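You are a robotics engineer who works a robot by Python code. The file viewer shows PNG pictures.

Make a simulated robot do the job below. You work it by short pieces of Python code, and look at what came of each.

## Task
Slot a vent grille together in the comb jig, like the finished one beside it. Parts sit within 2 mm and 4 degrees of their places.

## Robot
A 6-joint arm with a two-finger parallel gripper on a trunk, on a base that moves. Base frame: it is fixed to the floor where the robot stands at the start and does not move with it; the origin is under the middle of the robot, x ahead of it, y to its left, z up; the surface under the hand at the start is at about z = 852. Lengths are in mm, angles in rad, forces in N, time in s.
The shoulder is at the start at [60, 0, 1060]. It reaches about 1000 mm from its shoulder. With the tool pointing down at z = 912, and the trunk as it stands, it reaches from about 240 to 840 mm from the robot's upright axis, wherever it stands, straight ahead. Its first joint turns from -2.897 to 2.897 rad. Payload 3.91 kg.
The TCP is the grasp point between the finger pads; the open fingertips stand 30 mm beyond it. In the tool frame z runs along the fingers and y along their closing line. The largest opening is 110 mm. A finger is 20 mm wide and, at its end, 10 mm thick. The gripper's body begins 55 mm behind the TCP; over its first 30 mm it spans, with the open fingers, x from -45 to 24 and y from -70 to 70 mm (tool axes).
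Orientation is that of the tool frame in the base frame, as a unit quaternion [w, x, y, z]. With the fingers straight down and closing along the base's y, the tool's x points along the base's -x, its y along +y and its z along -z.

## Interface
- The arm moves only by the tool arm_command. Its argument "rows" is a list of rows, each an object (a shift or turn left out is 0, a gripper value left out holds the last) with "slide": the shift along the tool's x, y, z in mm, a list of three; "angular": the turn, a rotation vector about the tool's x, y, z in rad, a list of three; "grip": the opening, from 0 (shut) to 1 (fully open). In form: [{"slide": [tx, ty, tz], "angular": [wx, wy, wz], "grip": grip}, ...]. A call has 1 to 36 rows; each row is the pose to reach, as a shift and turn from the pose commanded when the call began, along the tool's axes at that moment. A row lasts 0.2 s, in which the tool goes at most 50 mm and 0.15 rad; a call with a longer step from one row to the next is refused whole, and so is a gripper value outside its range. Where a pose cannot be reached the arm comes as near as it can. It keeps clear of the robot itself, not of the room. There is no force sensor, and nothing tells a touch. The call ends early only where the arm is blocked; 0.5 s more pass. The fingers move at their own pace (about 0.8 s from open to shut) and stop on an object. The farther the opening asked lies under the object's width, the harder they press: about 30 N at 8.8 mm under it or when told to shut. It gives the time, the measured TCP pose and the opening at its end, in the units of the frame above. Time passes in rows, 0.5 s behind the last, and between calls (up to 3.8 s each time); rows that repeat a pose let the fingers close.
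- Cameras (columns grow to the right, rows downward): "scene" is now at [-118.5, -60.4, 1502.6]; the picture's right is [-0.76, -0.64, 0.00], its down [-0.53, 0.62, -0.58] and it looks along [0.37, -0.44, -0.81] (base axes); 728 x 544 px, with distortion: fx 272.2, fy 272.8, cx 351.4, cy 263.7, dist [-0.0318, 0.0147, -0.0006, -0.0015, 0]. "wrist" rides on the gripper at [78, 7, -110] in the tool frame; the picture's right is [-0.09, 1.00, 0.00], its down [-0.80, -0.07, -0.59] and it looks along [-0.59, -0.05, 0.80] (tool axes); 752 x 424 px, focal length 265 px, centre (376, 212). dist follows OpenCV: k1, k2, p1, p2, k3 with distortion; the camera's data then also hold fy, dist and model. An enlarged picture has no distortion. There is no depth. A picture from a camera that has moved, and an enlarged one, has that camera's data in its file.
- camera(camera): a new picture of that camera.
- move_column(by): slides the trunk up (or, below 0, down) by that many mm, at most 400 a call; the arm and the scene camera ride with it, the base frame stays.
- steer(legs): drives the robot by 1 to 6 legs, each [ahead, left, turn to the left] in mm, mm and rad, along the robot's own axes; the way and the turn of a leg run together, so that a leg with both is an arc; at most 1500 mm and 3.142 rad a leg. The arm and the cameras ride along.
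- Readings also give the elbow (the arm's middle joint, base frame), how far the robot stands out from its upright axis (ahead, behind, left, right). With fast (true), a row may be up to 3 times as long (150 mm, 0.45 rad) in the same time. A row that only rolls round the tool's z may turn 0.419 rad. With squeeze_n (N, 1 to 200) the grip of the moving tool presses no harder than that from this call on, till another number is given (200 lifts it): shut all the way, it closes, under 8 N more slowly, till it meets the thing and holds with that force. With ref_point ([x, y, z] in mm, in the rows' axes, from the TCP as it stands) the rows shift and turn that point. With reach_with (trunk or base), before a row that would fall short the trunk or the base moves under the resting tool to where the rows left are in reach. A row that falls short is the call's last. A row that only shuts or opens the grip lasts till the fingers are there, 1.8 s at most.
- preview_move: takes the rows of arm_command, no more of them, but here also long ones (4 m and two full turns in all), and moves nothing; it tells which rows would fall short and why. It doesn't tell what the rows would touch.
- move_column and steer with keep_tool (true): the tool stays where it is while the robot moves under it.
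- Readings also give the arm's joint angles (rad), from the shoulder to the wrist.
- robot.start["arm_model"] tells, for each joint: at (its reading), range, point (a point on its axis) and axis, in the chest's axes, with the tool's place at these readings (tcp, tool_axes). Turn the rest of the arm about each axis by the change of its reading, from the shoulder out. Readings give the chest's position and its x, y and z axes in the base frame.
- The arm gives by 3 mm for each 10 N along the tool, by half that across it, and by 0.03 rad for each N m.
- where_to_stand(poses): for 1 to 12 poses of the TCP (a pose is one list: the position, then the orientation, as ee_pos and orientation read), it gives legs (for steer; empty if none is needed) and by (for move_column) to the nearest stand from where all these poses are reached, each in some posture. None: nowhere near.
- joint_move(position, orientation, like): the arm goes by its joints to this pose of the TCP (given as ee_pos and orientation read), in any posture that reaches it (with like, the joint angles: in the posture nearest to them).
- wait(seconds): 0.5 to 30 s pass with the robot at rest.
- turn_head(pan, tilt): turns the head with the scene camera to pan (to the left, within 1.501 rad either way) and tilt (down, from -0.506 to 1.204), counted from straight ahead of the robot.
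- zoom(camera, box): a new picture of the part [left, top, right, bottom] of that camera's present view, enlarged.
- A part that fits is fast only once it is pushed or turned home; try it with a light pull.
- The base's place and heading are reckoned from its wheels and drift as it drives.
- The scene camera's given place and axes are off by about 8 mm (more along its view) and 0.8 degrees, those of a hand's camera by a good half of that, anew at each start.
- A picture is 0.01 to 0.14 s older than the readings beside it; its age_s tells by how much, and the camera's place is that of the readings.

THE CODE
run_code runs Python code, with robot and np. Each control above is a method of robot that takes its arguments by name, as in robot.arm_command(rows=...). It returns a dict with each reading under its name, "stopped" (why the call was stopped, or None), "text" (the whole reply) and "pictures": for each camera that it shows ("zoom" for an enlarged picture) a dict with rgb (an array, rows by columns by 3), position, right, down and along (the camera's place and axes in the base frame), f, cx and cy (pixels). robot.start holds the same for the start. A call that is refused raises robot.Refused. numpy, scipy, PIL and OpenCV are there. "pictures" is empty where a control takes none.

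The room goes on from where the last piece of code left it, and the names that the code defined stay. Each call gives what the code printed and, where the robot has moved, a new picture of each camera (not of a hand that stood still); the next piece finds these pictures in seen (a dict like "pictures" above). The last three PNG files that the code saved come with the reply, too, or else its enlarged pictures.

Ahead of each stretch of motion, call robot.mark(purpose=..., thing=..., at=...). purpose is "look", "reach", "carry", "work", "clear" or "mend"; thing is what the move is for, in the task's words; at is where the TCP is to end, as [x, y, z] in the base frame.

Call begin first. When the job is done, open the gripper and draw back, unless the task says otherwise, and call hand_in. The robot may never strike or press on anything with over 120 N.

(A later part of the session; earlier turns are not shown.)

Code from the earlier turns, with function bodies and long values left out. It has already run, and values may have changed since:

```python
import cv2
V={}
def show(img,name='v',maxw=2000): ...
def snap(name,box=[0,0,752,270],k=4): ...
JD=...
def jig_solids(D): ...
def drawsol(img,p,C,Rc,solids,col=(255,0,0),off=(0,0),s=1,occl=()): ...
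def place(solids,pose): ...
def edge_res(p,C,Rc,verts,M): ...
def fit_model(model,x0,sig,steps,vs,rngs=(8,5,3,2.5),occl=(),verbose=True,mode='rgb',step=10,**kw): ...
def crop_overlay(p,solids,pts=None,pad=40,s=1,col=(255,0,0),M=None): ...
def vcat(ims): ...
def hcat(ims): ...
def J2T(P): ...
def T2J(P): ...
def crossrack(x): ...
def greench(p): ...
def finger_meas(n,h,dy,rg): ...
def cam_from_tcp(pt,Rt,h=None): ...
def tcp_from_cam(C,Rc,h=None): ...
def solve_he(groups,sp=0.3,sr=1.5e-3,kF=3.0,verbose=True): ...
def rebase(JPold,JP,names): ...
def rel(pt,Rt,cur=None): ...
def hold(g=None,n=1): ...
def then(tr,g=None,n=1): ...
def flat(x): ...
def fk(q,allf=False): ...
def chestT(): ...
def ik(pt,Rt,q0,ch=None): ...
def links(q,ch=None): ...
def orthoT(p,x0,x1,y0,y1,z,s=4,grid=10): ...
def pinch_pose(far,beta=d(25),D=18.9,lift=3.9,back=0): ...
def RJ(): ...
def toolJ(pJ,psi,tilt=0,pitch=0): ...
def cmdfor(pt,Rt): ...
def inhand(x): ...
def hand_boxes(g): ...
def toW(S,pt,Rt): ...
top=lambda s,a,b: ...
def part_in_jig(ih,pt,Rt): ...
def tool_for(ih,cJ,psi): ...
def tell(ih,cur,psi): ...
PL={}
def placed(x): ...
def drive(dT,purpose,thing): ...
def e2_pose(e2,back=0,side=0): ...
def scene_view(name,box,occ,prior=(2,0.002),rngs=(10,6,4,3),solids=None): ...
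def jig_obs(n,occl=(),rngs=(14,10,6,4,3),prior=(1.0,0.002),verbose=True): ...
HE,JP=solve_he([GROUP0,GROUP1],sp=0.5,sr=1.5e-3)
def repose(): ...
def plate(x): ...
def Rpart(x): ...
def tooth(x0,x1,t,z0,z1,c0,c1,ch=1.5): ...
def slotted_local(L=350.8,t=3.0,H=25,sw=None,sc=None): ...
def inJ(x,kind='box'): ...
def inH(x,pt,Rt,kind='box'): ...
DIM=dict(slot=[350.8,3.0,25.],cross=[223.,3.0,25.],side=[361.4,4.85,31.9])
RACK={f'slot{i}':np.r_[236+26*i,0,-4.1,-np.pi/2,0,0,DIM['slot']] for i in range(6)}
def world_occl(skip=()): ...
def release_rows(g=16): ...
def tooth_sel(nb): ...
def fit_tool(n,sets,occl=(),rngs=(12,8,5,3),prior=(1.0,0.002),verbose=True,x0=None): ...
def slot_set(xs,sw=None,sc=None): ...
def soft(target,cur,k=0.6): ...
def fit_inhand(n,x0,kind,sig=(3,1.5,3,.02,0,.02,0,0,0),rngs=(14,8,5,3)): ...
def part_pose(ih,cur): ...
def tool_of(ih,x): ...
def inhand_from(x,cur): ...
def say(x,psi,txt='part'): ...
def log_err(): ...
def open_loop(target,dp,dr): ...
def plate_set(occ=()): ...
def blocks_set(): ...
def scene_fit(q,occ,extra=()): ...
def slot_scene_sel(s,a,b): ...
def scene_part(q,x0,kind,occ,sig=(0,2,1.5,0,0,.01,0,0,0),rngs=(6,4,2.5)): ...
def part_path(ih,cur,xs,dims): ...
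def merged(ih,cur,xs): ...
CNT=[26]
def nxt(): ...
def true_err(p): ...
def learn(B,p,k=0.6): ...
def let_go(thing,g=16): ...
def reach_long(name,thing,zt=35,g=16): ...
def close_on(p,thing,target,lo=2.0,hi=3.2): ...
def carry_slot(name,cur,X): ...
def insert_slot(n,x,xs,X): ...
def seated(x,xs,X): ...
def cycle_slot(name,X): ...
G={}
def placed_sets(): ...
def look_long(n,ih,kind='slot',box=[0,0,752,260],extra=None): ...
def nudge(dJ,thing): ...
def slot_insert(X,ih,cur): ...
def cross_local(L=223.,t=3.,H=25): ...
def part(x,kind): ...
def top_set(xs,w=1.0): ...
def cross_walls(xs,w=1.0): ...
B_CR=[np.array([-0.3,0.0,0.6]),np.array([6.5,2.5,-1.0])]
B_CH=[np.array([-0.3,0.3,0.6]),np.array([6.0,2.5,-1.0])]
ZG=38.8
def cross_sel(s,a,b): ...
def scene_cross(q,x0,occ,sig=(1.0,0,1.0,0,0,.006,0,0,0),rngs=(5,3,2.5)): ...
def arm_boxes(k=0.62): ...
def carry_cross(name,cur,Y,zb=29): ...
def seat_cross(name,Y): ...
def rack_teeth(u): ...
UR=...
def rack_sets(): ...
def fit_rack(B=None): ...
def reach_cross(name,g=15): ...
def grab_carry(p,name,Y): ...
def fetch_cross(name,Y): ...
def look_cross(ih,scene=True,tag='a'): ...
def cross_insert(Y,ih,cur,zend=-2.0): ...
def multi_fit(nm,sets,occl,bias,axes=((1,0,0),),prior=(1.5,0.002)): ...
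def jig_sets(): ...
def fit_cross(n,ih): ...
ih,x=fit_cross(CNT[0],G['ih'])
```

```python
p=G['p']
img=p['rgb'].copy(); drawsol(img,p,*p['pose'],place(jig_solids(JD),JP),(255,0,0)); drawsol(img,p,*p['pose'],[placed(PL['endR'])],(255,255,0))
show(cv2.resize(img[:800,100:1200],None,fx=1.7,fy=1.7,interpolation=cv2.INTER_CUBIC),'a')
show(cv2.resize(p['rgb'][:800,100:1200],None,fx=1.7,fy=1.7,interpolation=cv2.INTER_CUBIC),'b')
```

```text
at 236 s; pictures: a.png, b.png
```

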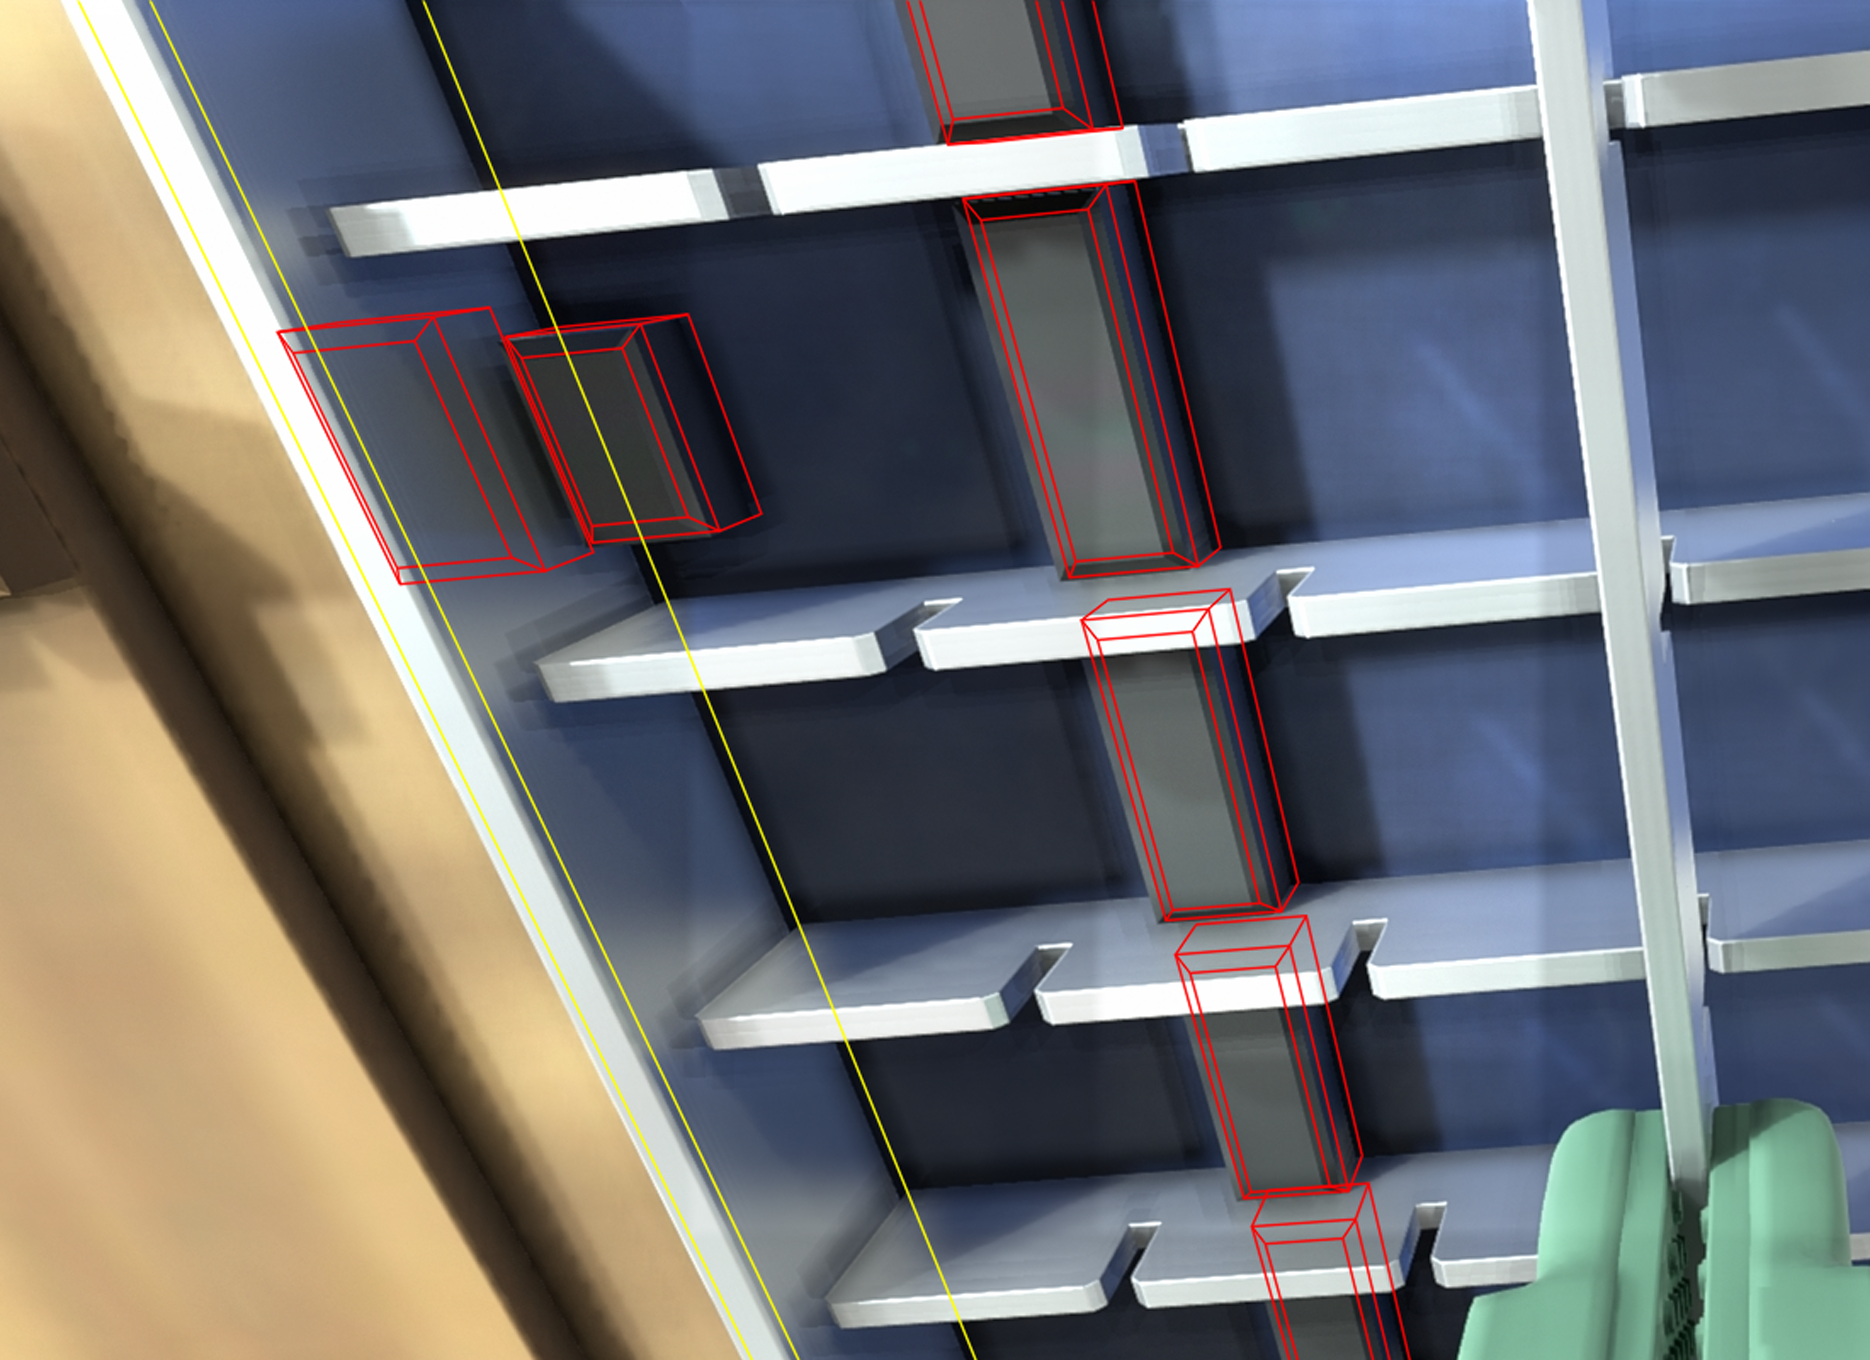

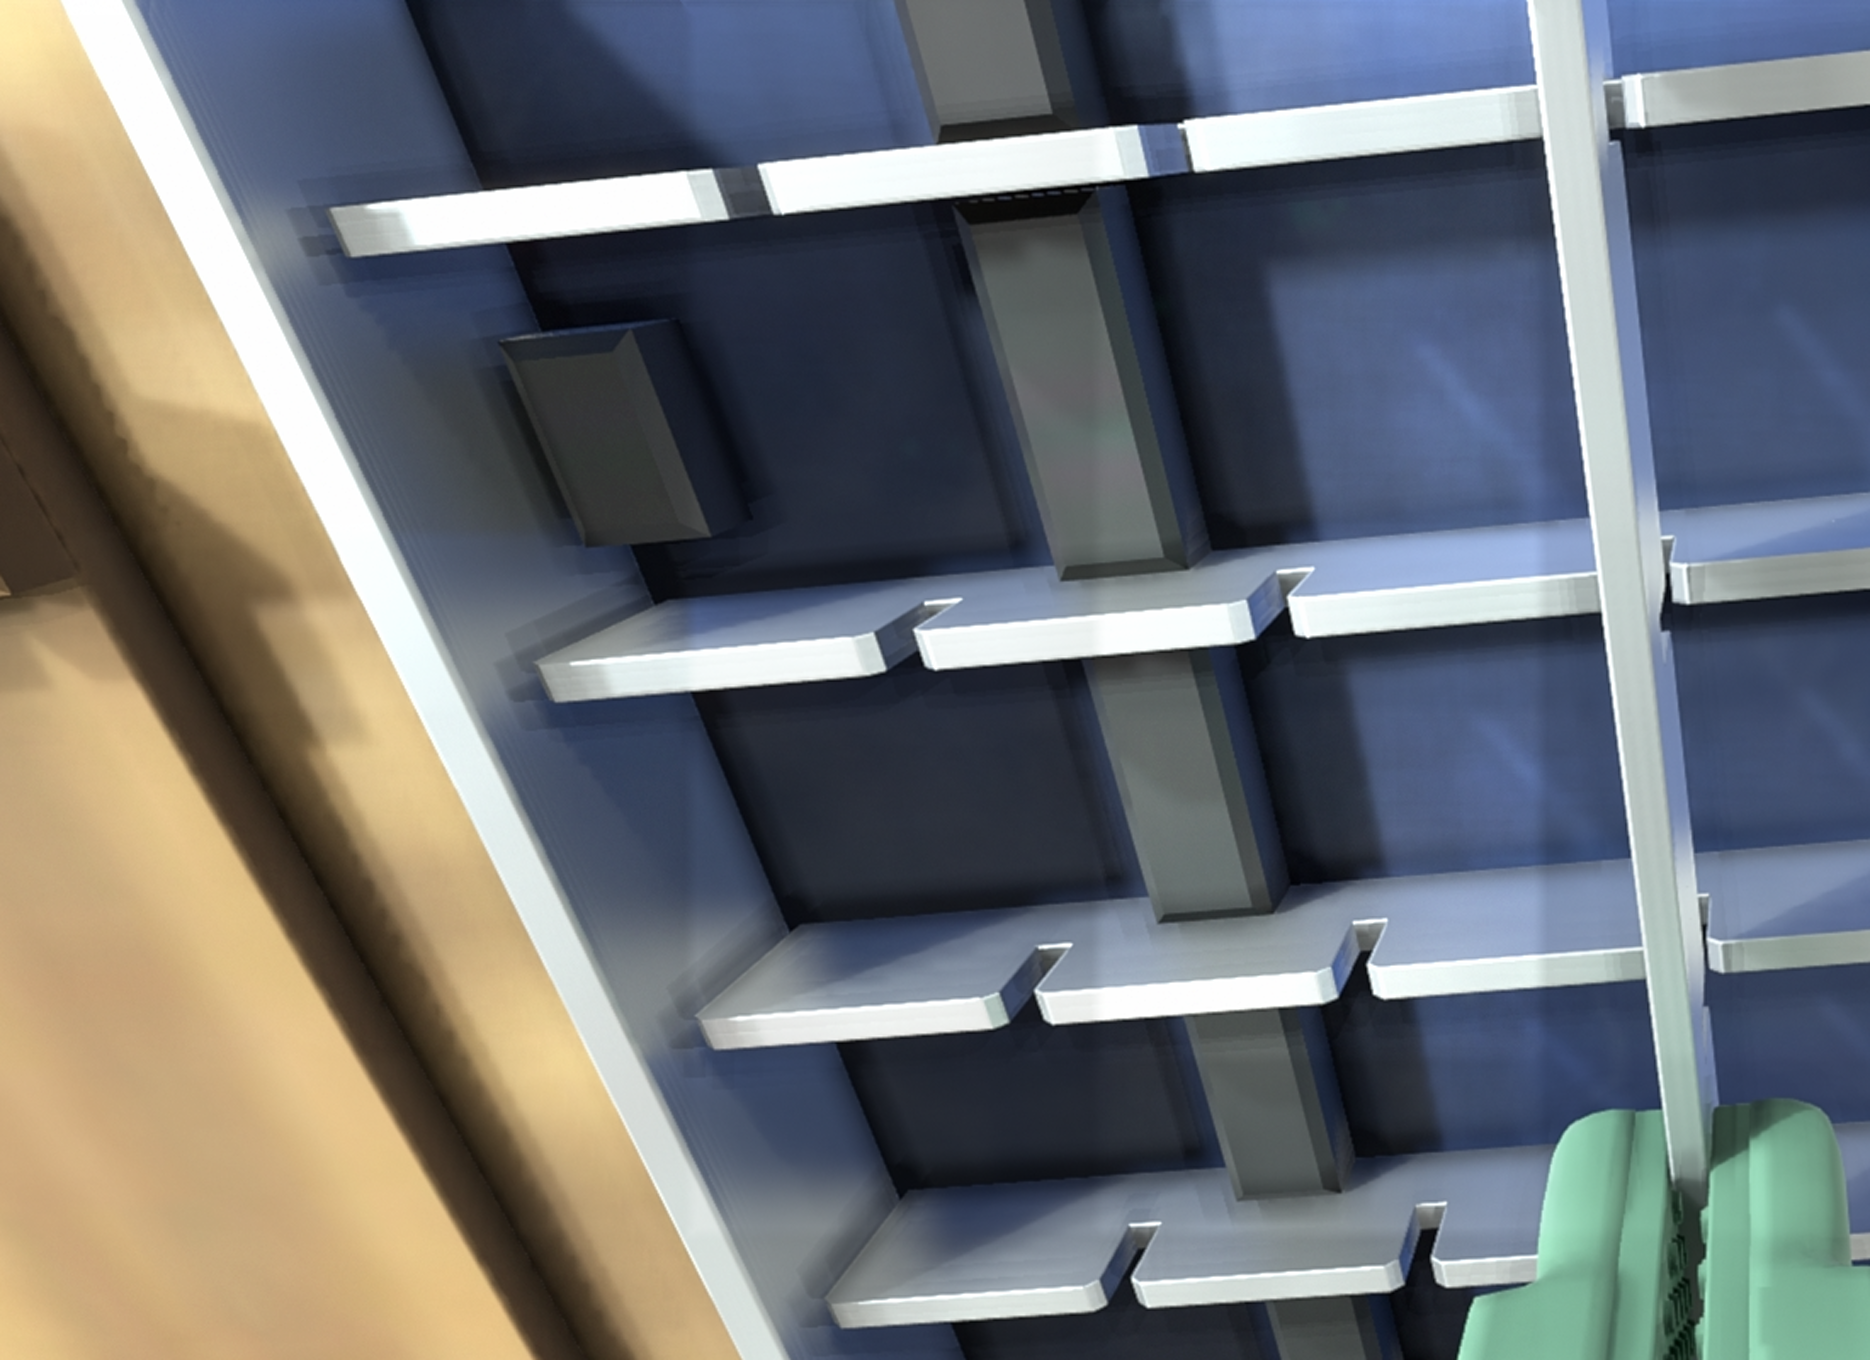

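```python
def jig_shift(p,occ=(),rngs=(10,7,4,3),x0=(0,0,0)):
    S0=jig_solids(JD); pl=[placed(v) for v in PL.values()]+list(occ)
    sel=lambda s,a,b:(a>=4 and b>=4)
    x,sd,Ms=fit_model(lambda d:[J2T(v+d) for v in S0],x0,[1.5,1.5,0.01],[.05]*3,[p],rngs=rngs,occl=pl,mode='blue',step=6,sil=True,verbose=False)
    rr=edge_res(p,*p['pose'],np.vstack([J2T(v+x) for v in S0]),Ms[0])
    return x,len(rr),np.median(np.abs(rr))
hp=inH(G['ih'],*p['true'])
for k in range(CNT[0]-30,CNT[0]+1):
    pp=V.get('w%d'%k)
    if pp is None or 'true' not in pp: continue
    c=T2J(pp['true'][0])
    if c[1]<-200: continue
    print(k,c.round(1),*jig_shift(pp))
```

```text
48 [  0.5 143.7  41.4] [ 0.51 -0.19  0.  ] 186 0.323998962518246
49 [  0.5 143.8  42.6] [ 0.52 -0.17  0.  ] 188 0.3952220799228314
52 [  0.8 112.5  72.1] [ 0.48 -0.02  0.  ] 252 0.5191219485322733
53 [  0.5 111.4  42.3] [0.44 0.03 0.  ] 215 0.9076494622713014
54 [  0.4 111.4  43.3] [0.47 0.03 0.  ] 219 0.8748058039411006
58 [ 1.  80.  72.4] [0.3  0.05 0.  ] 164 0.2897407022842913
59 [ 0.6 79.3 42.2] [0.49 0.18 0.  ] 120 0.10500912095051262
62 [ 1.8 48.3 72. ] [0.25 0.21 0.01] 197 0.35705861148005624
63 [ 1.7 47.9 42.8] [ 0.08 -0.04  0.  ] 151 0.2862508391739311
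66 [-0.9 15.4 72. ] [-0.03 -0.19  0.05] 233 1.1831512293937294
67 [-0.7 16.1 42.7] [-0.   -0.03  0.  ] 123 0.19867058710531182
70 [ -0.3 -16.1  71.1] [ 0.42 -0.2   0.05] 244 1.080342485623646
71 [  0.1 -15.9  42.5] [ 0.   -1.11  0.  ] 122 0.3601718695159093
74 [  0.5 -48.2  71.2] [ 0.16 -0.74  0.01] 178 0.8913794674013502
75 [  0.3 -48.4  42.8] [ 0.45 -1.07  0.  ] 141 0.31504959362484897
78 [  0.8 -79.9  72. ] [ 0.25 -1.07  0.  ] 137 0.16756420337250688
at 236 s; pictures: none, as the robot has not moved
```

```python
LAT=np.zeros(2)
def lattice_sets():
    s=jig_sets(); return [s[2],s[4]]
def fit_jig_tool(nm,occl,bias,axes=((1,0,0),)):
    p=V[nm]
    multi_fit(nm,lattice_sets(),occl,bias,axes)
    d,n_,m=jig_shift(p,occl)
    if n_>50 and m<0.8:
        for k in PL:
            if k.startswith(('slot','cross')): PL[k][:2]-=d[:2]
        LAT[:]-=d[:2]
        fit_tool(nm,jig_sets(),occl=occl,prior=(1.5,0.002),x0=p['dx']-np.r_[RJ()@np.r_[d[:2],0],0,0,0],rngs=(4,3))
    print(' lattice offset',LAT,'n',n_,'mad %.2f'%m)
def fit_cross(n,ih):
    nm='w%d'%n; p=V[nm]
    ih,M,pp=fit_inhand(nm,ih,'box',sig=(0,1.5,0,.02,0,0,0,0,0),rngs=(8,5,3))
    hp=inH(ih,*p['tcp']); sides=[placed(RACK[k]) for k in RACK if k.startswith('side')]
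    fit_jig_tool(nm,hp+sides,B_CH[0])
    x=part_pose(ih,p['true']); say(x,0,'wrist: strip')
    return ih,x
def cross_insert(Y,ih,cur,zend=-2.0):
    x=part_pose(ih,cur); a=x[3:6]*0.35; t=np.array([0,Y])+LAT*0.8
    c=t+np.clip((x[:2]-t)*0.3,-0.2,0.2)
    e=np.array([0,Y])-np.clip(LAT*0.4,-0.4,0.4)
    return part_path(ih,cur,[([*c,25,*a],4.5,1.5),([*c,15,*a],7,2),([*c,9,*a],4.5,1),([*e,2,*a],4,1),([*e,zend,*a],4,0)],DIM['cross'])
G['ih'],G['x']=fit_cross(CNT[0],G['ih'])
seat_cross('cross7',-80)
```

```text
in hand [ -0.19  -0.08 -43.39] yaw,lean,pitch [ 1.85  0.   -0.26] n 330 mad 0.19 sd [0.   0.02 0.  ] [0.35 0.   0.  ]
 tool fit n [2443, 1102] mad 0.28 true-read [ 1.69 -0.17  0.32] [-0.88  2.68 -0.28] sd [0.02 0.02 0.02 0.22 0.37 0.09]
 tool fit n [0, 139, 2443, 263, 1109] mad 0.27 true-read [1.43 0.94 0.33] [-1.14  2.36 -0.38] sd [0.02 0.02 0.02 0.19 0.29 0.08]
 lattice offset [-0.25  1.09] n 135 mad 0.17
 wrist: strip at [  0.2  -78.95  28.68] yaw,lean,pitch mrad [ 1.45 -1.7   3.25]
t 237.8 stopped None tcp [421.45 306.49 894.6 ] err [-0.31  0.27  0.72] rot err mrad [5.8  6.44 3.35] grip 1.9 J [0.881, 0.644, 0.0, 1.953, -0.003, 0.543, -0.009]
["joints allow a turn about the tool's z of: [2.967, -2.967]"]
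 in hand [ -0.19  -0.06 -43.39] yaw,lean,pitch [ 1.95  0.   -0.26] n 335 mad 0.40 sd [0.   0.02 0.  ] [0.35 0.   0.  ]
 tool fit n [2026, 475] mad 0.33 true-read [ 0.52 -0.56  0.29] [ 0.17  1.76 -1.82] sd [0.01 0.03 0.02 0.26 0.5  0.11]
 tool fit n [0, 135, 2029, 240, 477] mad 0.33 true-read [0.59 1.63 0.3 ] [-0.01  1.88 -1.85] sd [0.01 0.02 0.02 0.22 0.35 0.09]
 lattice offset [-0.17  3.28] n 130 mad 0.22
 wrist: strip at [ -0.1  -80.15  -1.15] yaw,lean,pitch mrad [ 0.09 -0.58  2.77]
  true-cmd [0.27 1.9  1.02] [5.8  8.31 1.5 ]
 scene fit n [114, 124] mad 0.18 [ 0.1   0.81 -2.61] [ 0.1   0.58 -2.25]
at 238 s; pictures: scene, wrist, seat.png
```

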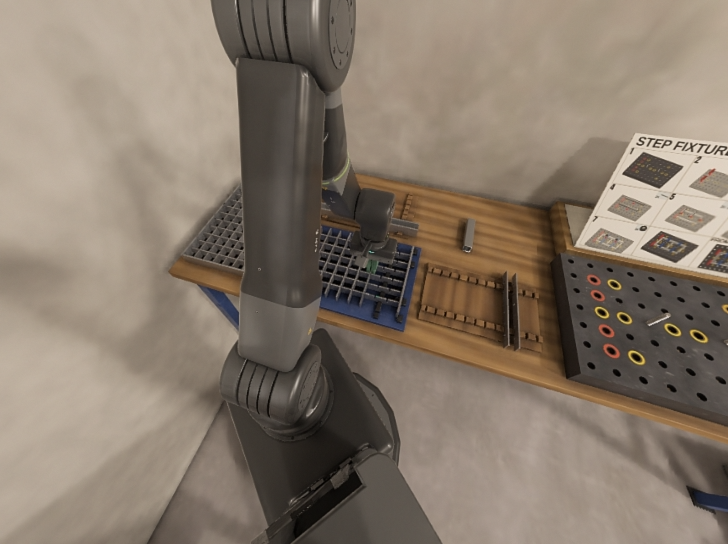

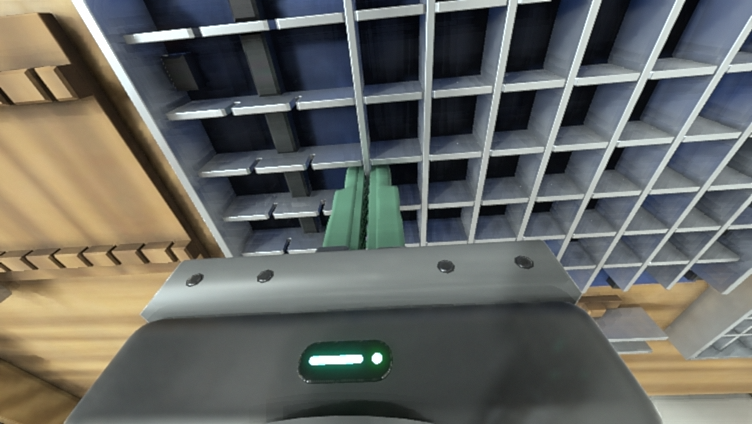

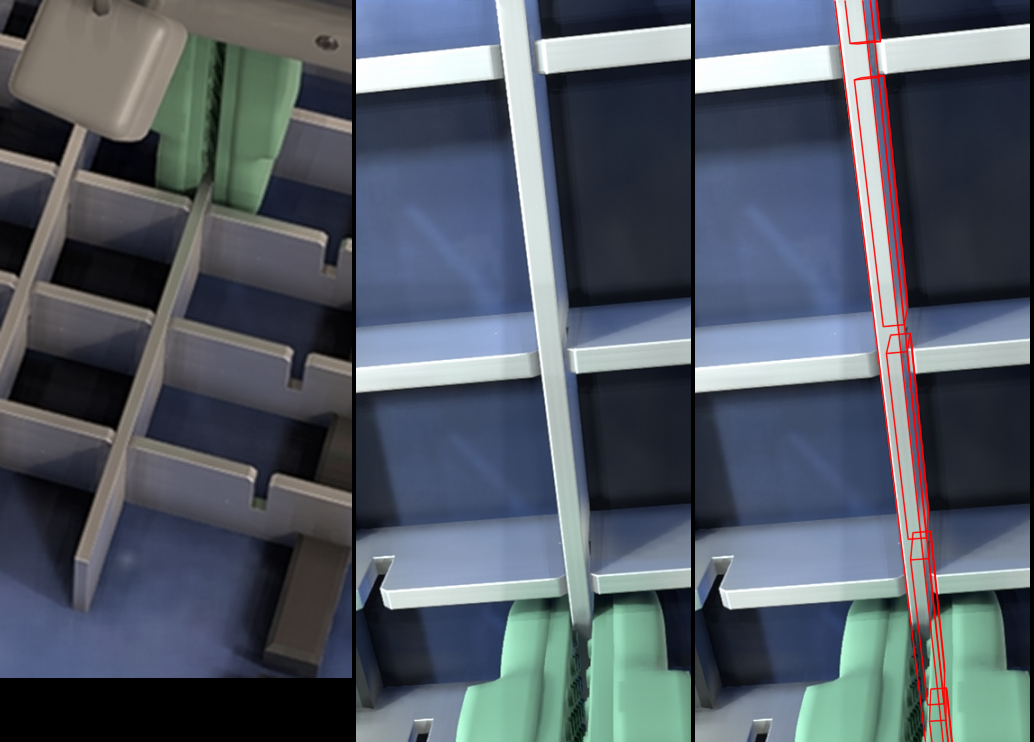

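```python
def shift_lat(d):
    for k in PL:
        if k.startswith(('slot','cross')): PL[k][:2]+=d
    LAT[:]+=d
c7=PL.pop('cross7'); shift_lat(np.array([0,-3.0]))
def fit_cross(n,ih):
    nm='w%d'%n; p=V[nm]
    ih,M,pp=fit_inhand(nm,ih,'box',sig=(0,1.5,0,.02,0,0,0,0,0),rngs=(8,5,3))
    hp=inH(ih,*p['tcp']); sides=[placed(RACK[k]) for k in RACK if k.startswith('side')]
    fit_jig_tool(nm,hp+sides,B_CH[0],axes=((1,0,0),(0,1,0)))
    x=part_pose(ih,p['true']); say(x,0,'wrist: strip')
    return ih,x
ih,x=fit_cross(CNT[0],G['ih']); p=V['w%d'%CNT[0]]
PL['cross7']=np.r_[x[0],x[1],0,0,0,0,DIM['cross']]
for k,v in PL.items(): print(k,v[:2])
img=p['rgb'].copy(); drawsol(img,p,*p['pose'],place(jig_solids(JD),JP),(255,0,0)); drawsol(img,p,*p['pose'],[placed(PL[k]) for k in ('endR','cross6','cross5')]+inJ(PL['slot1'],'slot'),(255,255,0))
show(img[:800,100:1900],'a')
```

```text
in hand [ -0.19  -0.06 -43.39] yaw,lean,pitch [ 1.95  0.   -0.26] n 335 mad 0.40 sd [0.   0.02 0.  ] [0.35 0.   0.  ]
 tool fit n [2181, 849] mad 0.33 true-read [0.59 1.78 0.26] [ 0.29  1.9  -1.83] sd [0.01 0.02 0.02 0.23 0.42 0.1 ]
 tool fit n [0, 130, 2170, 240, 820] mad 0.32 true-read [0.9  1.62 0.29] [-0.02  1.9  -1.89] sd [0.01 0.01 0.02 0.21 0.33 0.09]
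 lattice offset [0.15 0.1 ] n 130 mad 0.20
 wrist: strip at [  0.21 -80.15  -1.16] yaw,lean,pitch mrad [ 0.05 -0.59  2.79]
endR [   0.45 -178.38]
endL [ -0.28 178.36]
slot5 [80.15  0.25]
slot4 [48.15  0.12]
slot3 [16.15  0.68]
slot2 [-15.85   0.04]
slot1 [-47.85   0.09]
slot0 [-79.85  -0.38]
cross0 [  0.25 144.  ]
cross1 [  0.05 111.7 ]
cross2 [-0.17 79.47]
cross3 [ 0.29 48.18]
cross4 [-0.04 15.96]
cross5 [  0.36 -15.94]
cross6 [ -0.09 -48.24]
cross7 [  0.21 -80.15]
at 238 s; pictures: a.png
```

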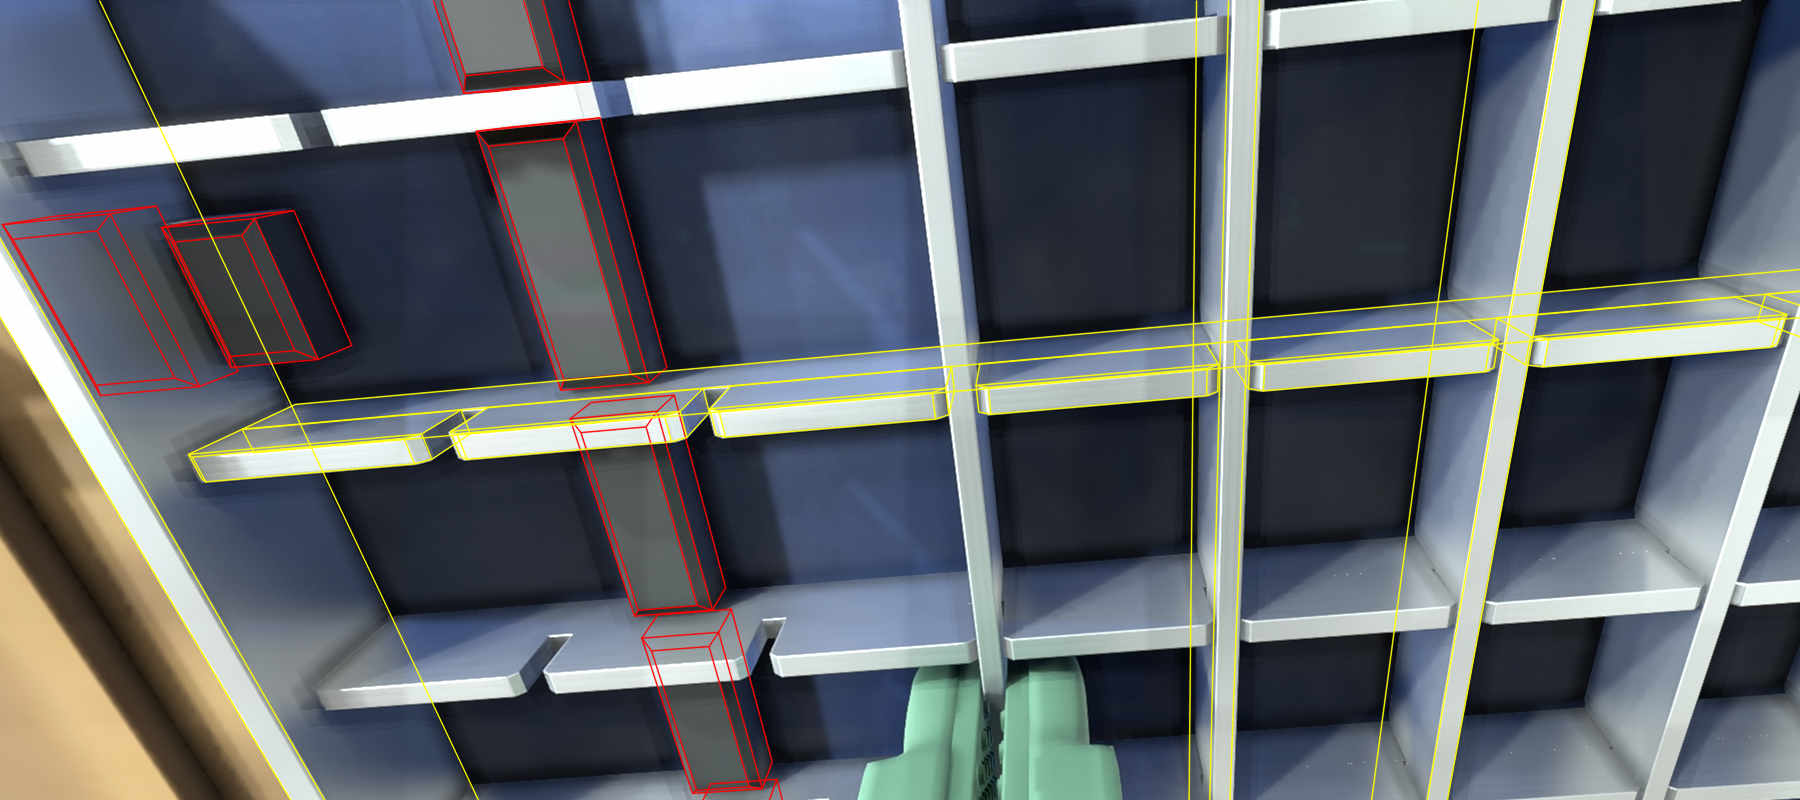

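```python
fetch_cross('cross8',-112)
```

```text
t 239.0 stopped None tcp [420.   306.01 892.7 ] err [-1.76 -0.21 -1.18] rot err mrad [5.8  6.44 3.35] grip 14.9 J [0.885, 0.646, 0.0, 1.951, -0.003, 0.545, -0.012]
["joints allow a turn about the tool's z of: [2.967, -2.967]"]
t 243.1 stopped None tcp [421.52 -59.07 893.2 ] err [-1.24  0.8  -0.22] rot err mrad [ 6.97  3.47 -1.8 ] grip 14.9 J [1.634, 0.916, 0.0, 1.326, -0.002, 0.897, -0.763]
["joints allow a turn about the tool's z of: [3.665, -2.094]"]
 tool fit n [391, 0, 371, 56] mad 0.18 true-read [ 1.73 -0.41 -0.04] [-2.19 -0.39 -0.98] sd [0.04 0.02 0.07 0.51 1.01 0.17]
 tool at [   0.07 -447.66   39.74]
 true-cmd [ 0.49  0.39 -0.26] [ 4.78  3.07 -2.79]
t 244.1 stopped None tcp [421.73 -59.76 891.4 ] err [-1.03  0.11 -2.02] rot err mrad [ 7.93  6.13 -1.81] grip 1.8 J [1.634, 0.916, 0.0, 1.326, 0.0, 0.897, -0.764]
["joints allow a turn about the tool's z of: [3.665, -2.094]"]
 tool fit n [369, 0, 367, 38] mad 0.38 true-read [ 1.32  0.17 -0.08] [14.92 -2.31 -0.01] sd [0.04 0.02 0.07 0.56 1.02 0.19]
 tool at [  -0.13 -447.77   37.9 ]
 in hand guess at [  0.2   0.  -42.1] yaw,lean,pitch mrad [ 2.    0.   -0.47]
t 247.9 stopped None tcp [421.18 278.22 922.8 ] err [-0.26  2.48 -0.67] rot err mrad [10.19  6.78  2.89] grip 1.8 J [0.967, 0.581, 0.0, 1.922, 0.002, 0.641, -0.099]
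["joints allow a turn about the tool's z of: [2.967, -2.793]"]
 in hand [  0.2    0.14 -42.1 ] yaw,lean,pitch [ 2.45  0.   -0.47] n 328 mad 0.16 sd [0.   0.02 0.  ] [0.34 0.   0.  ]
 tool fit n [2170, 1168] mad 0.28 true-read [ 0.35 -0.69  0.42] [-0.3   1.86 -1.16] sd [0.02 0.02 0.03 0.26 0.39 0.11]
 tool fit n [132, 165, 2175, 254, 1170] mad 0.27 true-read [ 0.57 -0.82  0.45] [-0.97  1.18 -1.37] sd [0.01 0.02 0.02 0.17 0.27 0.09]
 lattice offset [ 0.4  -0.08] n 165 mad 0.35
 wrist: strip at [  -0.14 -110.62   28.42] yaw,lean,pitch mrad [1.06 2.1  3.55]
  true-cmd [ 0.31  1.66 -0.22] [9.23 7.96 1.51]
 scene fit n [111, 127] mad 0.16 [ 0.06  0.82 -2.61] [ 0.07  0.62 -2.23]
 true-cmd [ 0.31  1.66 -0.22] [9.23 7.96 1.51]
at 248 s; pictures: scene, wrist, hover.png
```

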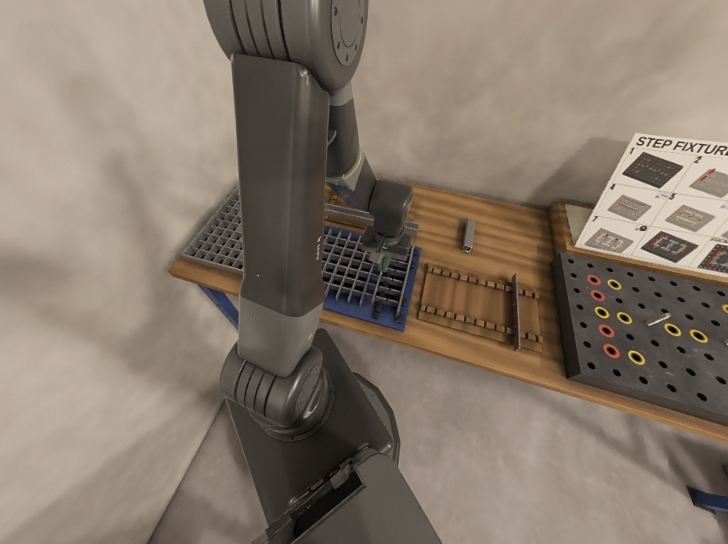

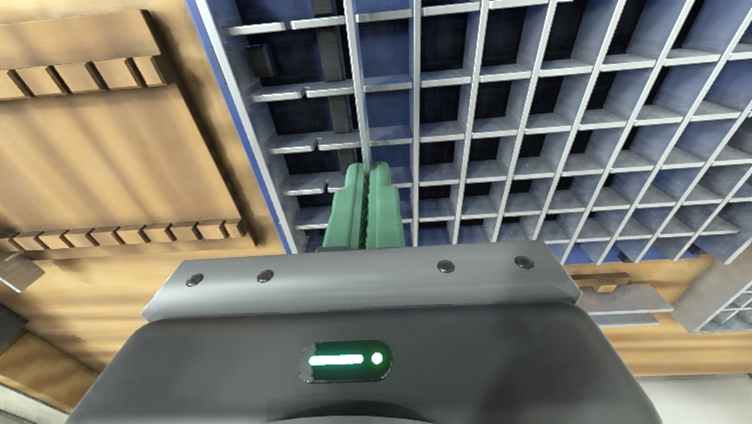

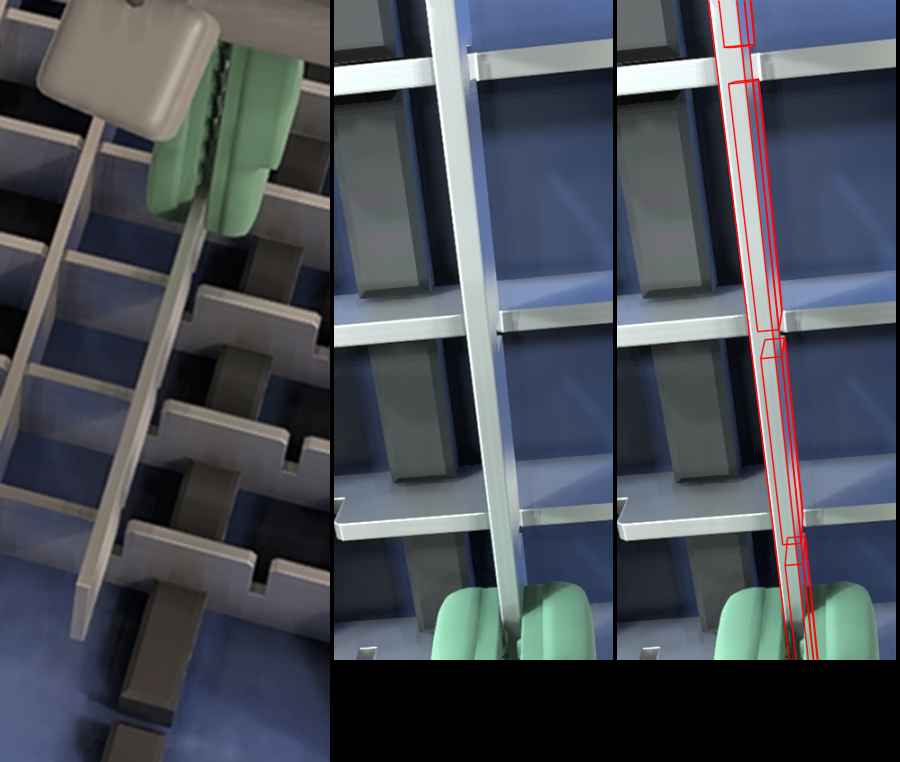

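```python
def rack_sets(held=None):
    xs=[RACK[k] for k in RACK if k.startswith('cross') and k!=held]; pl=[placed(v) for v in PL.values()]
    rs=[placed(RACK[k]) for k in RACK if k.startswith('cross')]
    s=[dict(S=rack_teeth(UR),mode='lum',occ=rs,w=0.7,kw=dict(sil=True,thr=5,sign=-1,step=8))]
    if xs: s+=[dict(top_set(xs)),dict(cross_walls(xs,0.5),occ=[placed(RACK[held])] if held else [])]
    return s
c8=np.r_[0.05,-447.45,-4.2,0,0,0,DIM['cross']]; RACK['cross8']=c8
nm='w%d'%(CNT[0]-1); pr=V[nm]
fit_tool(nm,rack_sets('cross8'),prior=(1.5,0.0015),x0=[1.5,0,0.8,-0.002,0,-0.001],rngs=(8,5,3)); print(T2J(pr['true'][0]))
g=inhand_from(c8,pr['true']); say(g,0,'in hand'); RACK.pop('cross8')
img=pr['rgb'].copy(); drawsol(img,pr,*pr['pose'],rack_teeth(UR)+[placed(c8)]+inJ(RACK['cross9'],'cross')); show(img,'a')
```

```text
tool fit n [373, 205, 26] mad 0.16 true-read [1.26 0.83 1.05] [-0.4  -1.45 -1.18] sd [0.04 0.04 0.08 0.87 0.97 0.19]
[  -0.19 -447.11   39.03]
 in hand at [  0.3   -0.45 -43.23] yaw,lean,pitch mrad [ 1.2  -2.64 -1.38]
at 248 s; pictures: a.png
```

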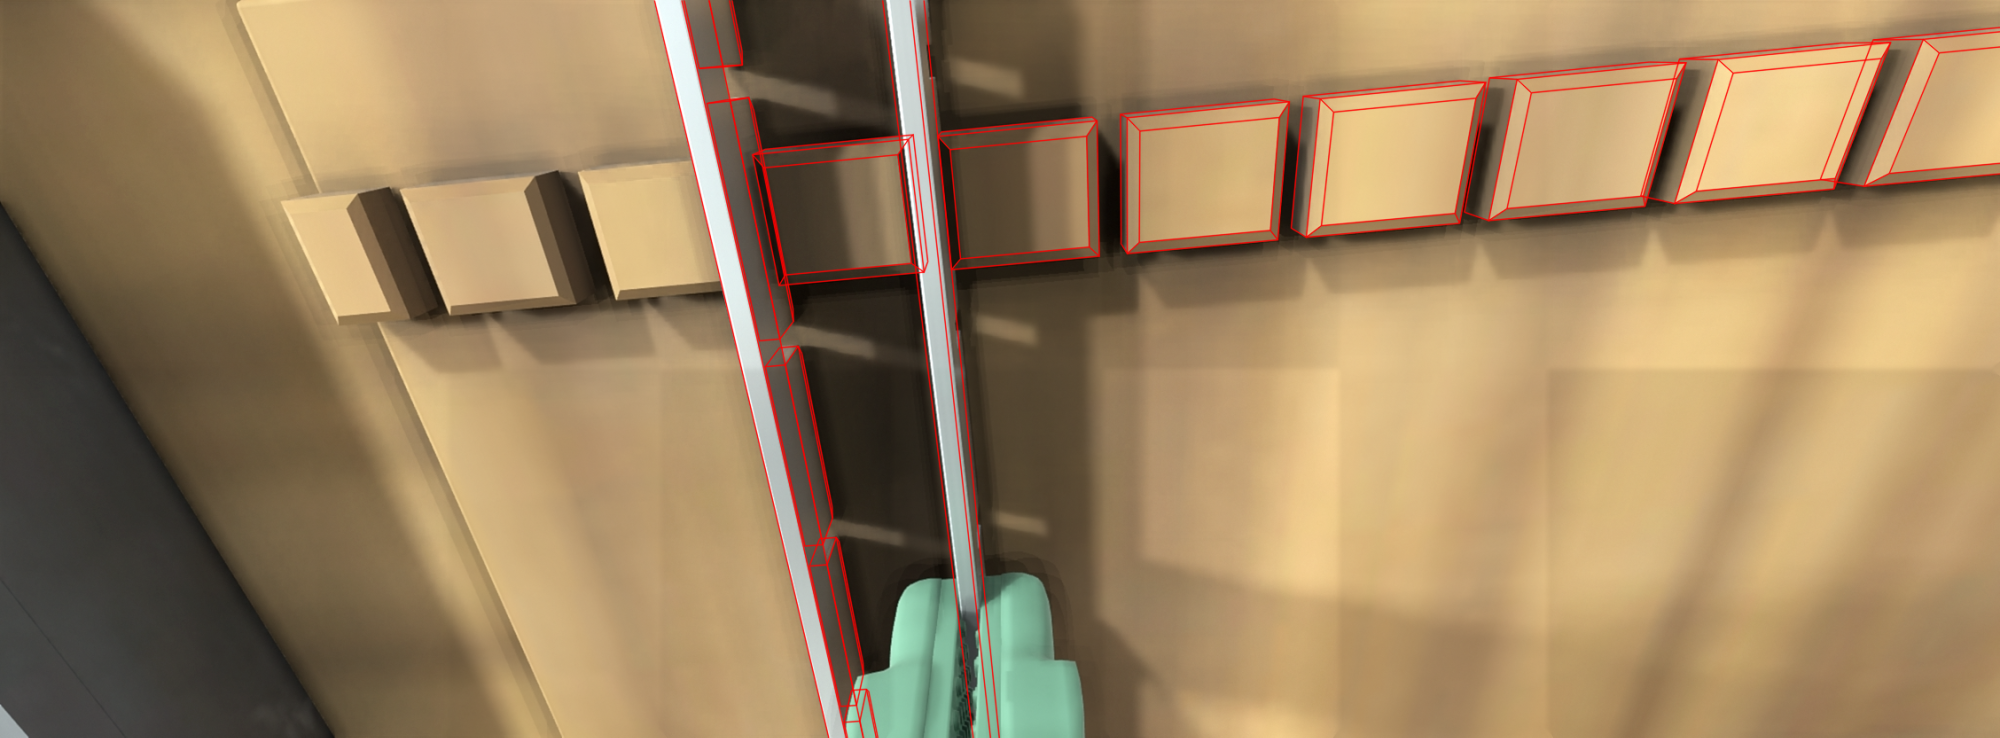

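```python
ih=G['ih'].copy(); ih[0]=0.3; ih[2]=-43.23; ih[5]=-0.0012; G['ih']=ih; G['x']=part_pose(ih,G['p']['true']); say(G['x'],0)
LAT[0]*=0.5
def fit_rack(held=None):
    n=nxt(); nm='w%d'%n; p=snap(nm,[94,0,658,208],4); best=None
    base=(p['cmd'][0]+B_CR[0]-p['tcp'][0])*0.6
    for dx in (0,-1.5,1.5):
        Ms=fit_tool(nm,rack_sets(held),prior=(1.5,0.0015),x0=np.r_[base+[dx,0,0],0,0,0],verbose=False); sc=sum(len(M) for M in Ms)
        if best is None or sc>best[0]: best=(sc,p['dx'].copy())
    fit_tool(nm,rack_sets(held),prior=(1.5,0.0015),x0=best[1],rngs=(4,3)); print(' tool at',T2J(p['true'][0])); assert p['mad']<1.0
    return p
def grab_carry(p,name,Y):
    close_on(p,'cross strip',J2T([0,RACK[name][1],ZG]),lo=1.3)
    cur=fit_rack(name)['true']
    g0=carry_cross(name,cur,Y)
    p,ih,x=look_cross(g0); learn(B_CH,p,0.4); G.update(p=p,ih=ih,x=x)
seat_cross('cross8',-112)
fetch_cross('cross9',-144)
```

```text
part at [  -0.05 -110.61   27.29] yaw,lean,pitch mrad [1.06 2.1  2.82]
t 249.5 stopped None tcp [419.42 274.74 896.  ] err [-1.92  0.35  1.82] rot err mrad [6.11 6.09 3.57] grip 1.8 J [0.967, 0.649, 0.0, 1.937, -0.014, 0.553, -0.086]
["joints allow a turn about the tool's z of: [2.967, -2.793]"]
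 in hand [  0.3    0.03 -43.23] yaw,lean,pitch [ 2.12  0.   -1.2 ] n 340 mad 0.34 sd [0.   0.02 0.  ] [0.34 0.   0.  ]
 tool fit n [1906, 989] mad 0.33 true-read [ 2.57  1.34 -0.21] [-1.82  3.72  0.27] sd [0.01 0.02 0.03 0.25 0.43 0.1 ]
 tool fit n [135, 123, 1898, 258, 957] mad 0.32 true-read [ 1.63  1.26 -0.15] [-2.98  0.7  -0.11] sd [0.01 0.01 0.01 0.17 0.32 0.09]
 lattice offset [-0.69 -0.18] n 123 mad 0.37
 wrist: strip at [  -0.63 -112.39   -0.1 ] yaw,lean,pitch mrad [ 1.99 -5.38 -0.17]
  true-cmd [-0.29  1.61  1.68] [3.12 6.8  3.45]
 scene fit n [106, 119] mad 0.17 [ 0.07  0.6  -2.65] [-0.21  0.62 -2.29]
t 250.5 stopped None tcp [421.36 275.33 893.9 ] err [ 0.02  0.95 -0.28] rot err mrad [5.26 7.9  3.56] grip 15.1 J [0.967, 0.654, 0.0, 1.937, -0.012, 0.55, -0.087]
["joints allow a turn about the tool's z of: [2.967, -2.793]"]
t 254.5 stopped None tcp [419.76 -85.69 890.1 ] err [-3.06 -0.91 -3.  ] rot err mrad [ 8.75  4.25 -3.9 ] grip 15.1 J [1.667, 0.948, 0.0, 1.257, 0.0, 0.934, -0.798]
["joints allow a turn about the tool's z of: [3.665, -2.094]"]
 tool fit n [340, 203, 18] mad 0.15 true-read [2.61 1.17 1.78] [-0.61 -0.17  1.12] sd [0.05 0.03 0.15 1.09 1.3  0.22]
 tool at [  -0.89 -472.7    38.4 ]
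 true-cmd [-0.45  0.26 -1.22] [ 8.14  4.09 -2.78]
t 255.5 stopped None tcp [421.62 -85.04 891.5 ] err [-1.2  -0.25 -1.6 ] rot err mrad [10.55  5.11 -1.24] grip 1.9 J [1.665, 0.949, 0.0, 1.253, 0.002, 0.939, -0.798]
["joints allow a turn about the tool's z of: [3.665, -2.094]"]
 tool fit n [353] mad 0.46 true-read [ 1.41 -0.67  2.99] [-1.71  2.66 -1.04] sd [0.07 0.06 0.19 1.29 1.4  0.35]
 tool at [  -0.24 -473.89   41.01]
 in hand guess at [  0.49   0.   -45.21] yaw,lean,pitch mrad [ 2.    0.   -4.53]
t 259.3 stopped None tcp [419.69 244.31 926.3 ] err [-1.76  1.03 -0.58] rot err mrad [7.17 2.04 3.92] grip 1.9 J [1.054, 0.586, 0.0, 1.892, -0.003, 0.663, -0.182]
["joints allow a turn about the tool's z of: [3.142, -2.793]"]
 in hand [  0.49  -0.13 -45.21] yaw,lean,pitch [ 2.76  0.   -4.53] n 328 mad 0.32 sd [0.   0.02 0.  ] [0.36 0.   0.  ]
 tool fit n [1823, 1258] mad 0.30 true-read [ 1.97 -0.13  0.15] [ 1.4   3.56 -0.91] sd [0.02 0.03 0.04 0.31 0.42 0.12]
 tool fit n [131, 222, 1822, 206, 1242] mad 0.32 true-read [ 1.89 -0.1   0.31] [-0.82  1.42 -1.56] sd [0.02 0.02 0.02 0.23 0.34 0.1 ]
 lattice offset [-0.63 -0.3 ] n 219 mad 0.65
 wrist: strip at [  -0.1  -144.23   28.61] yaw,lean,pitch mrad [ 2.02 -1.38 -1.94]
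  true-cmd [ 0.13  0.93 -0.27] [6.35 3.46 2.35]
 scene fit n [86, 124] mad 0.15 [ 0.31  0.69 -2.49] [-0.02  0.38 -2.07]
 true-cmd [ 0.13  0.93 -0.27] [6.35 3.46 2.35]
at 259 s; pictures: scene, wrist, seat.png, hover.png
```

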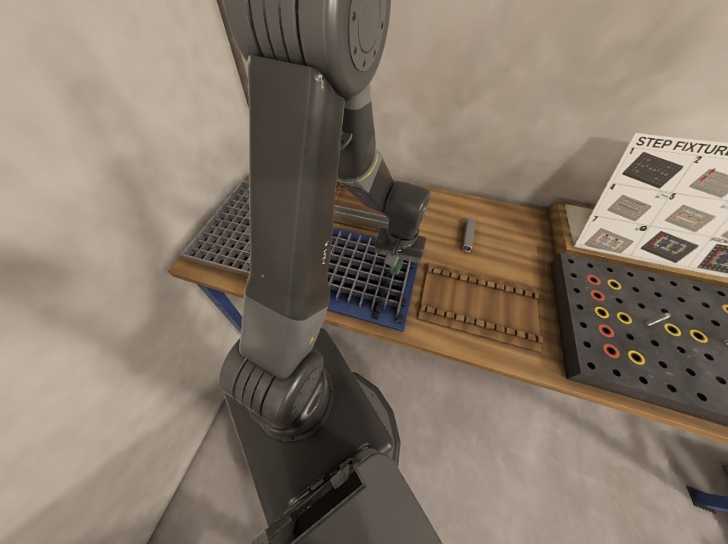

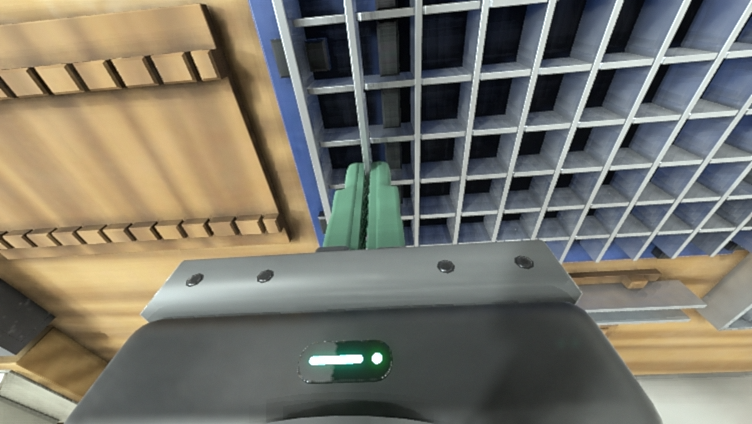

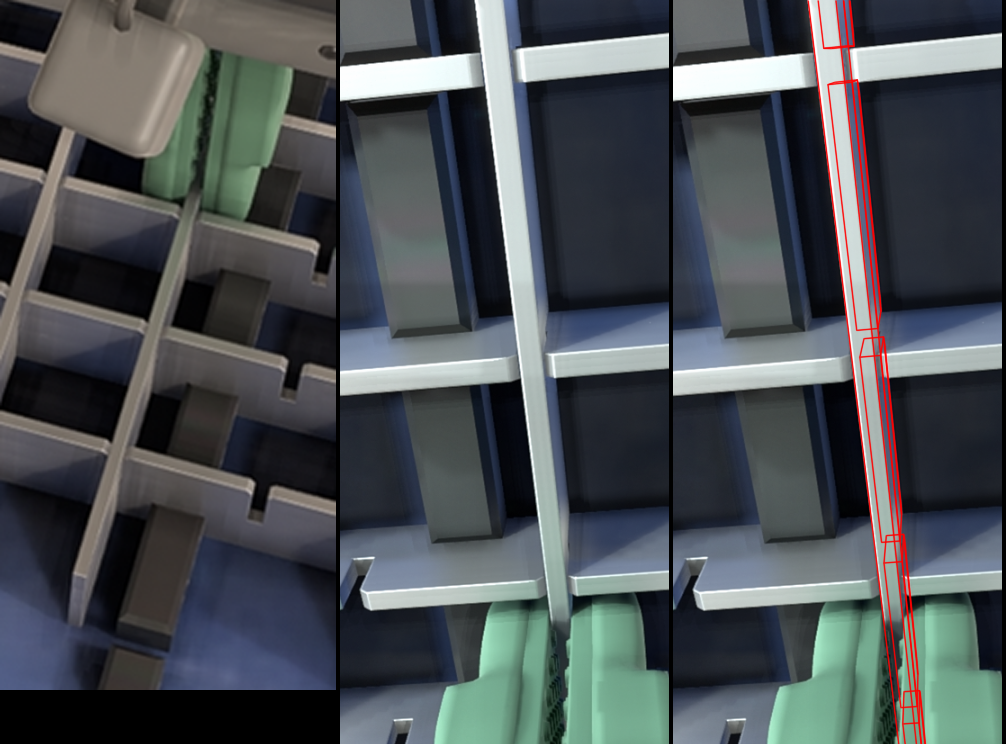

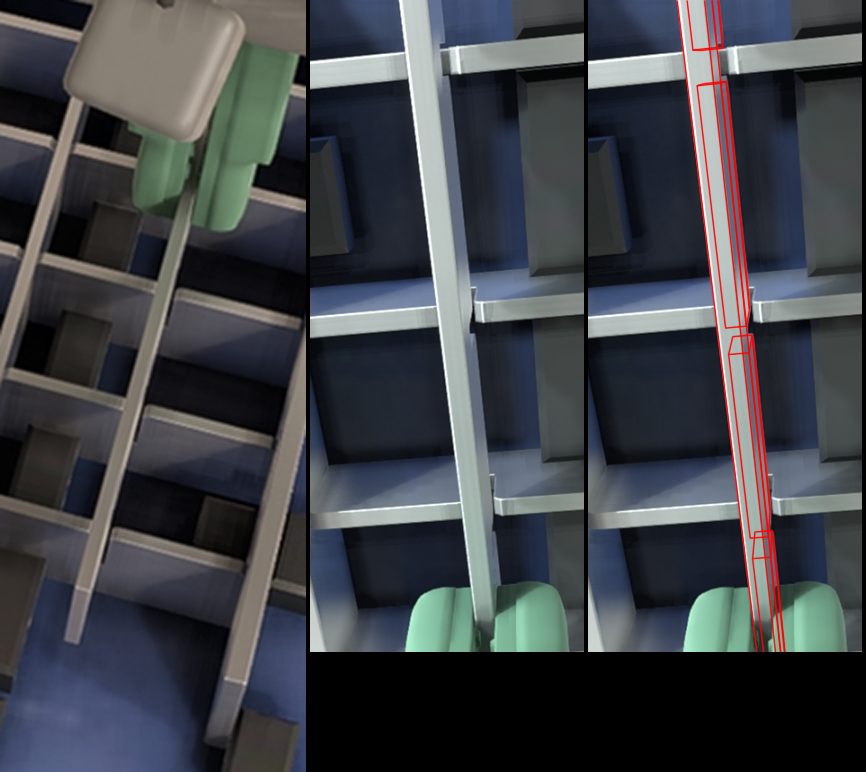

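```python
LAT[0]=np.mean([PL['slot%d'%i][0]-(i-2.5)*32 for i in range(6)]); print(LAT)
p=G['p']; ims=[]
for (dx,dz) in ((0.49,-45.2),(0.5,-42.8),(1.0,-42.8)):
    ih=G['ih'].copy(); ih[0]=dx; ih[2]=dz; ih[5]=-0.002
    x=part_pose(ih,p['true']); say(x,0)
    col=[]
    for xs_ in (-80,-48,-16):
        pts=J2T(np.array([[xs_-5,x[1]-3,32],[xs_+5,x[1]+3,32]],float))
        col.append(cv2.resize(crop_overlay(p,inJ(x,'cross')[:7],pts=pts,s=4,pad=20),None,fx=1,fy=1))
        if dz<-45: ims.append(crop_overlay(p,[],pts=pts,s=4,pad=20))
    if dz<-45: ims=[vcat(ims)]
    ims.append(vcat(col))
show(hcat(ims),'a')
```

```text
[-0.43 -0.3 ]
 part at [  -0.1  -144.23   28.62] yaw,lean,pitch mrad [ 2.02 -1.38  0.58]
 part at [  -0.08 -144.23   31.02] yaw,lean,pitch mrad [ 2.02 -1.38  0.58]
 part at [   0.42 -144.23   31.02] yaw,lean,pitch mrad [ 2.02 -1.38  0.58]
at 259 s; pictures: a.png
```

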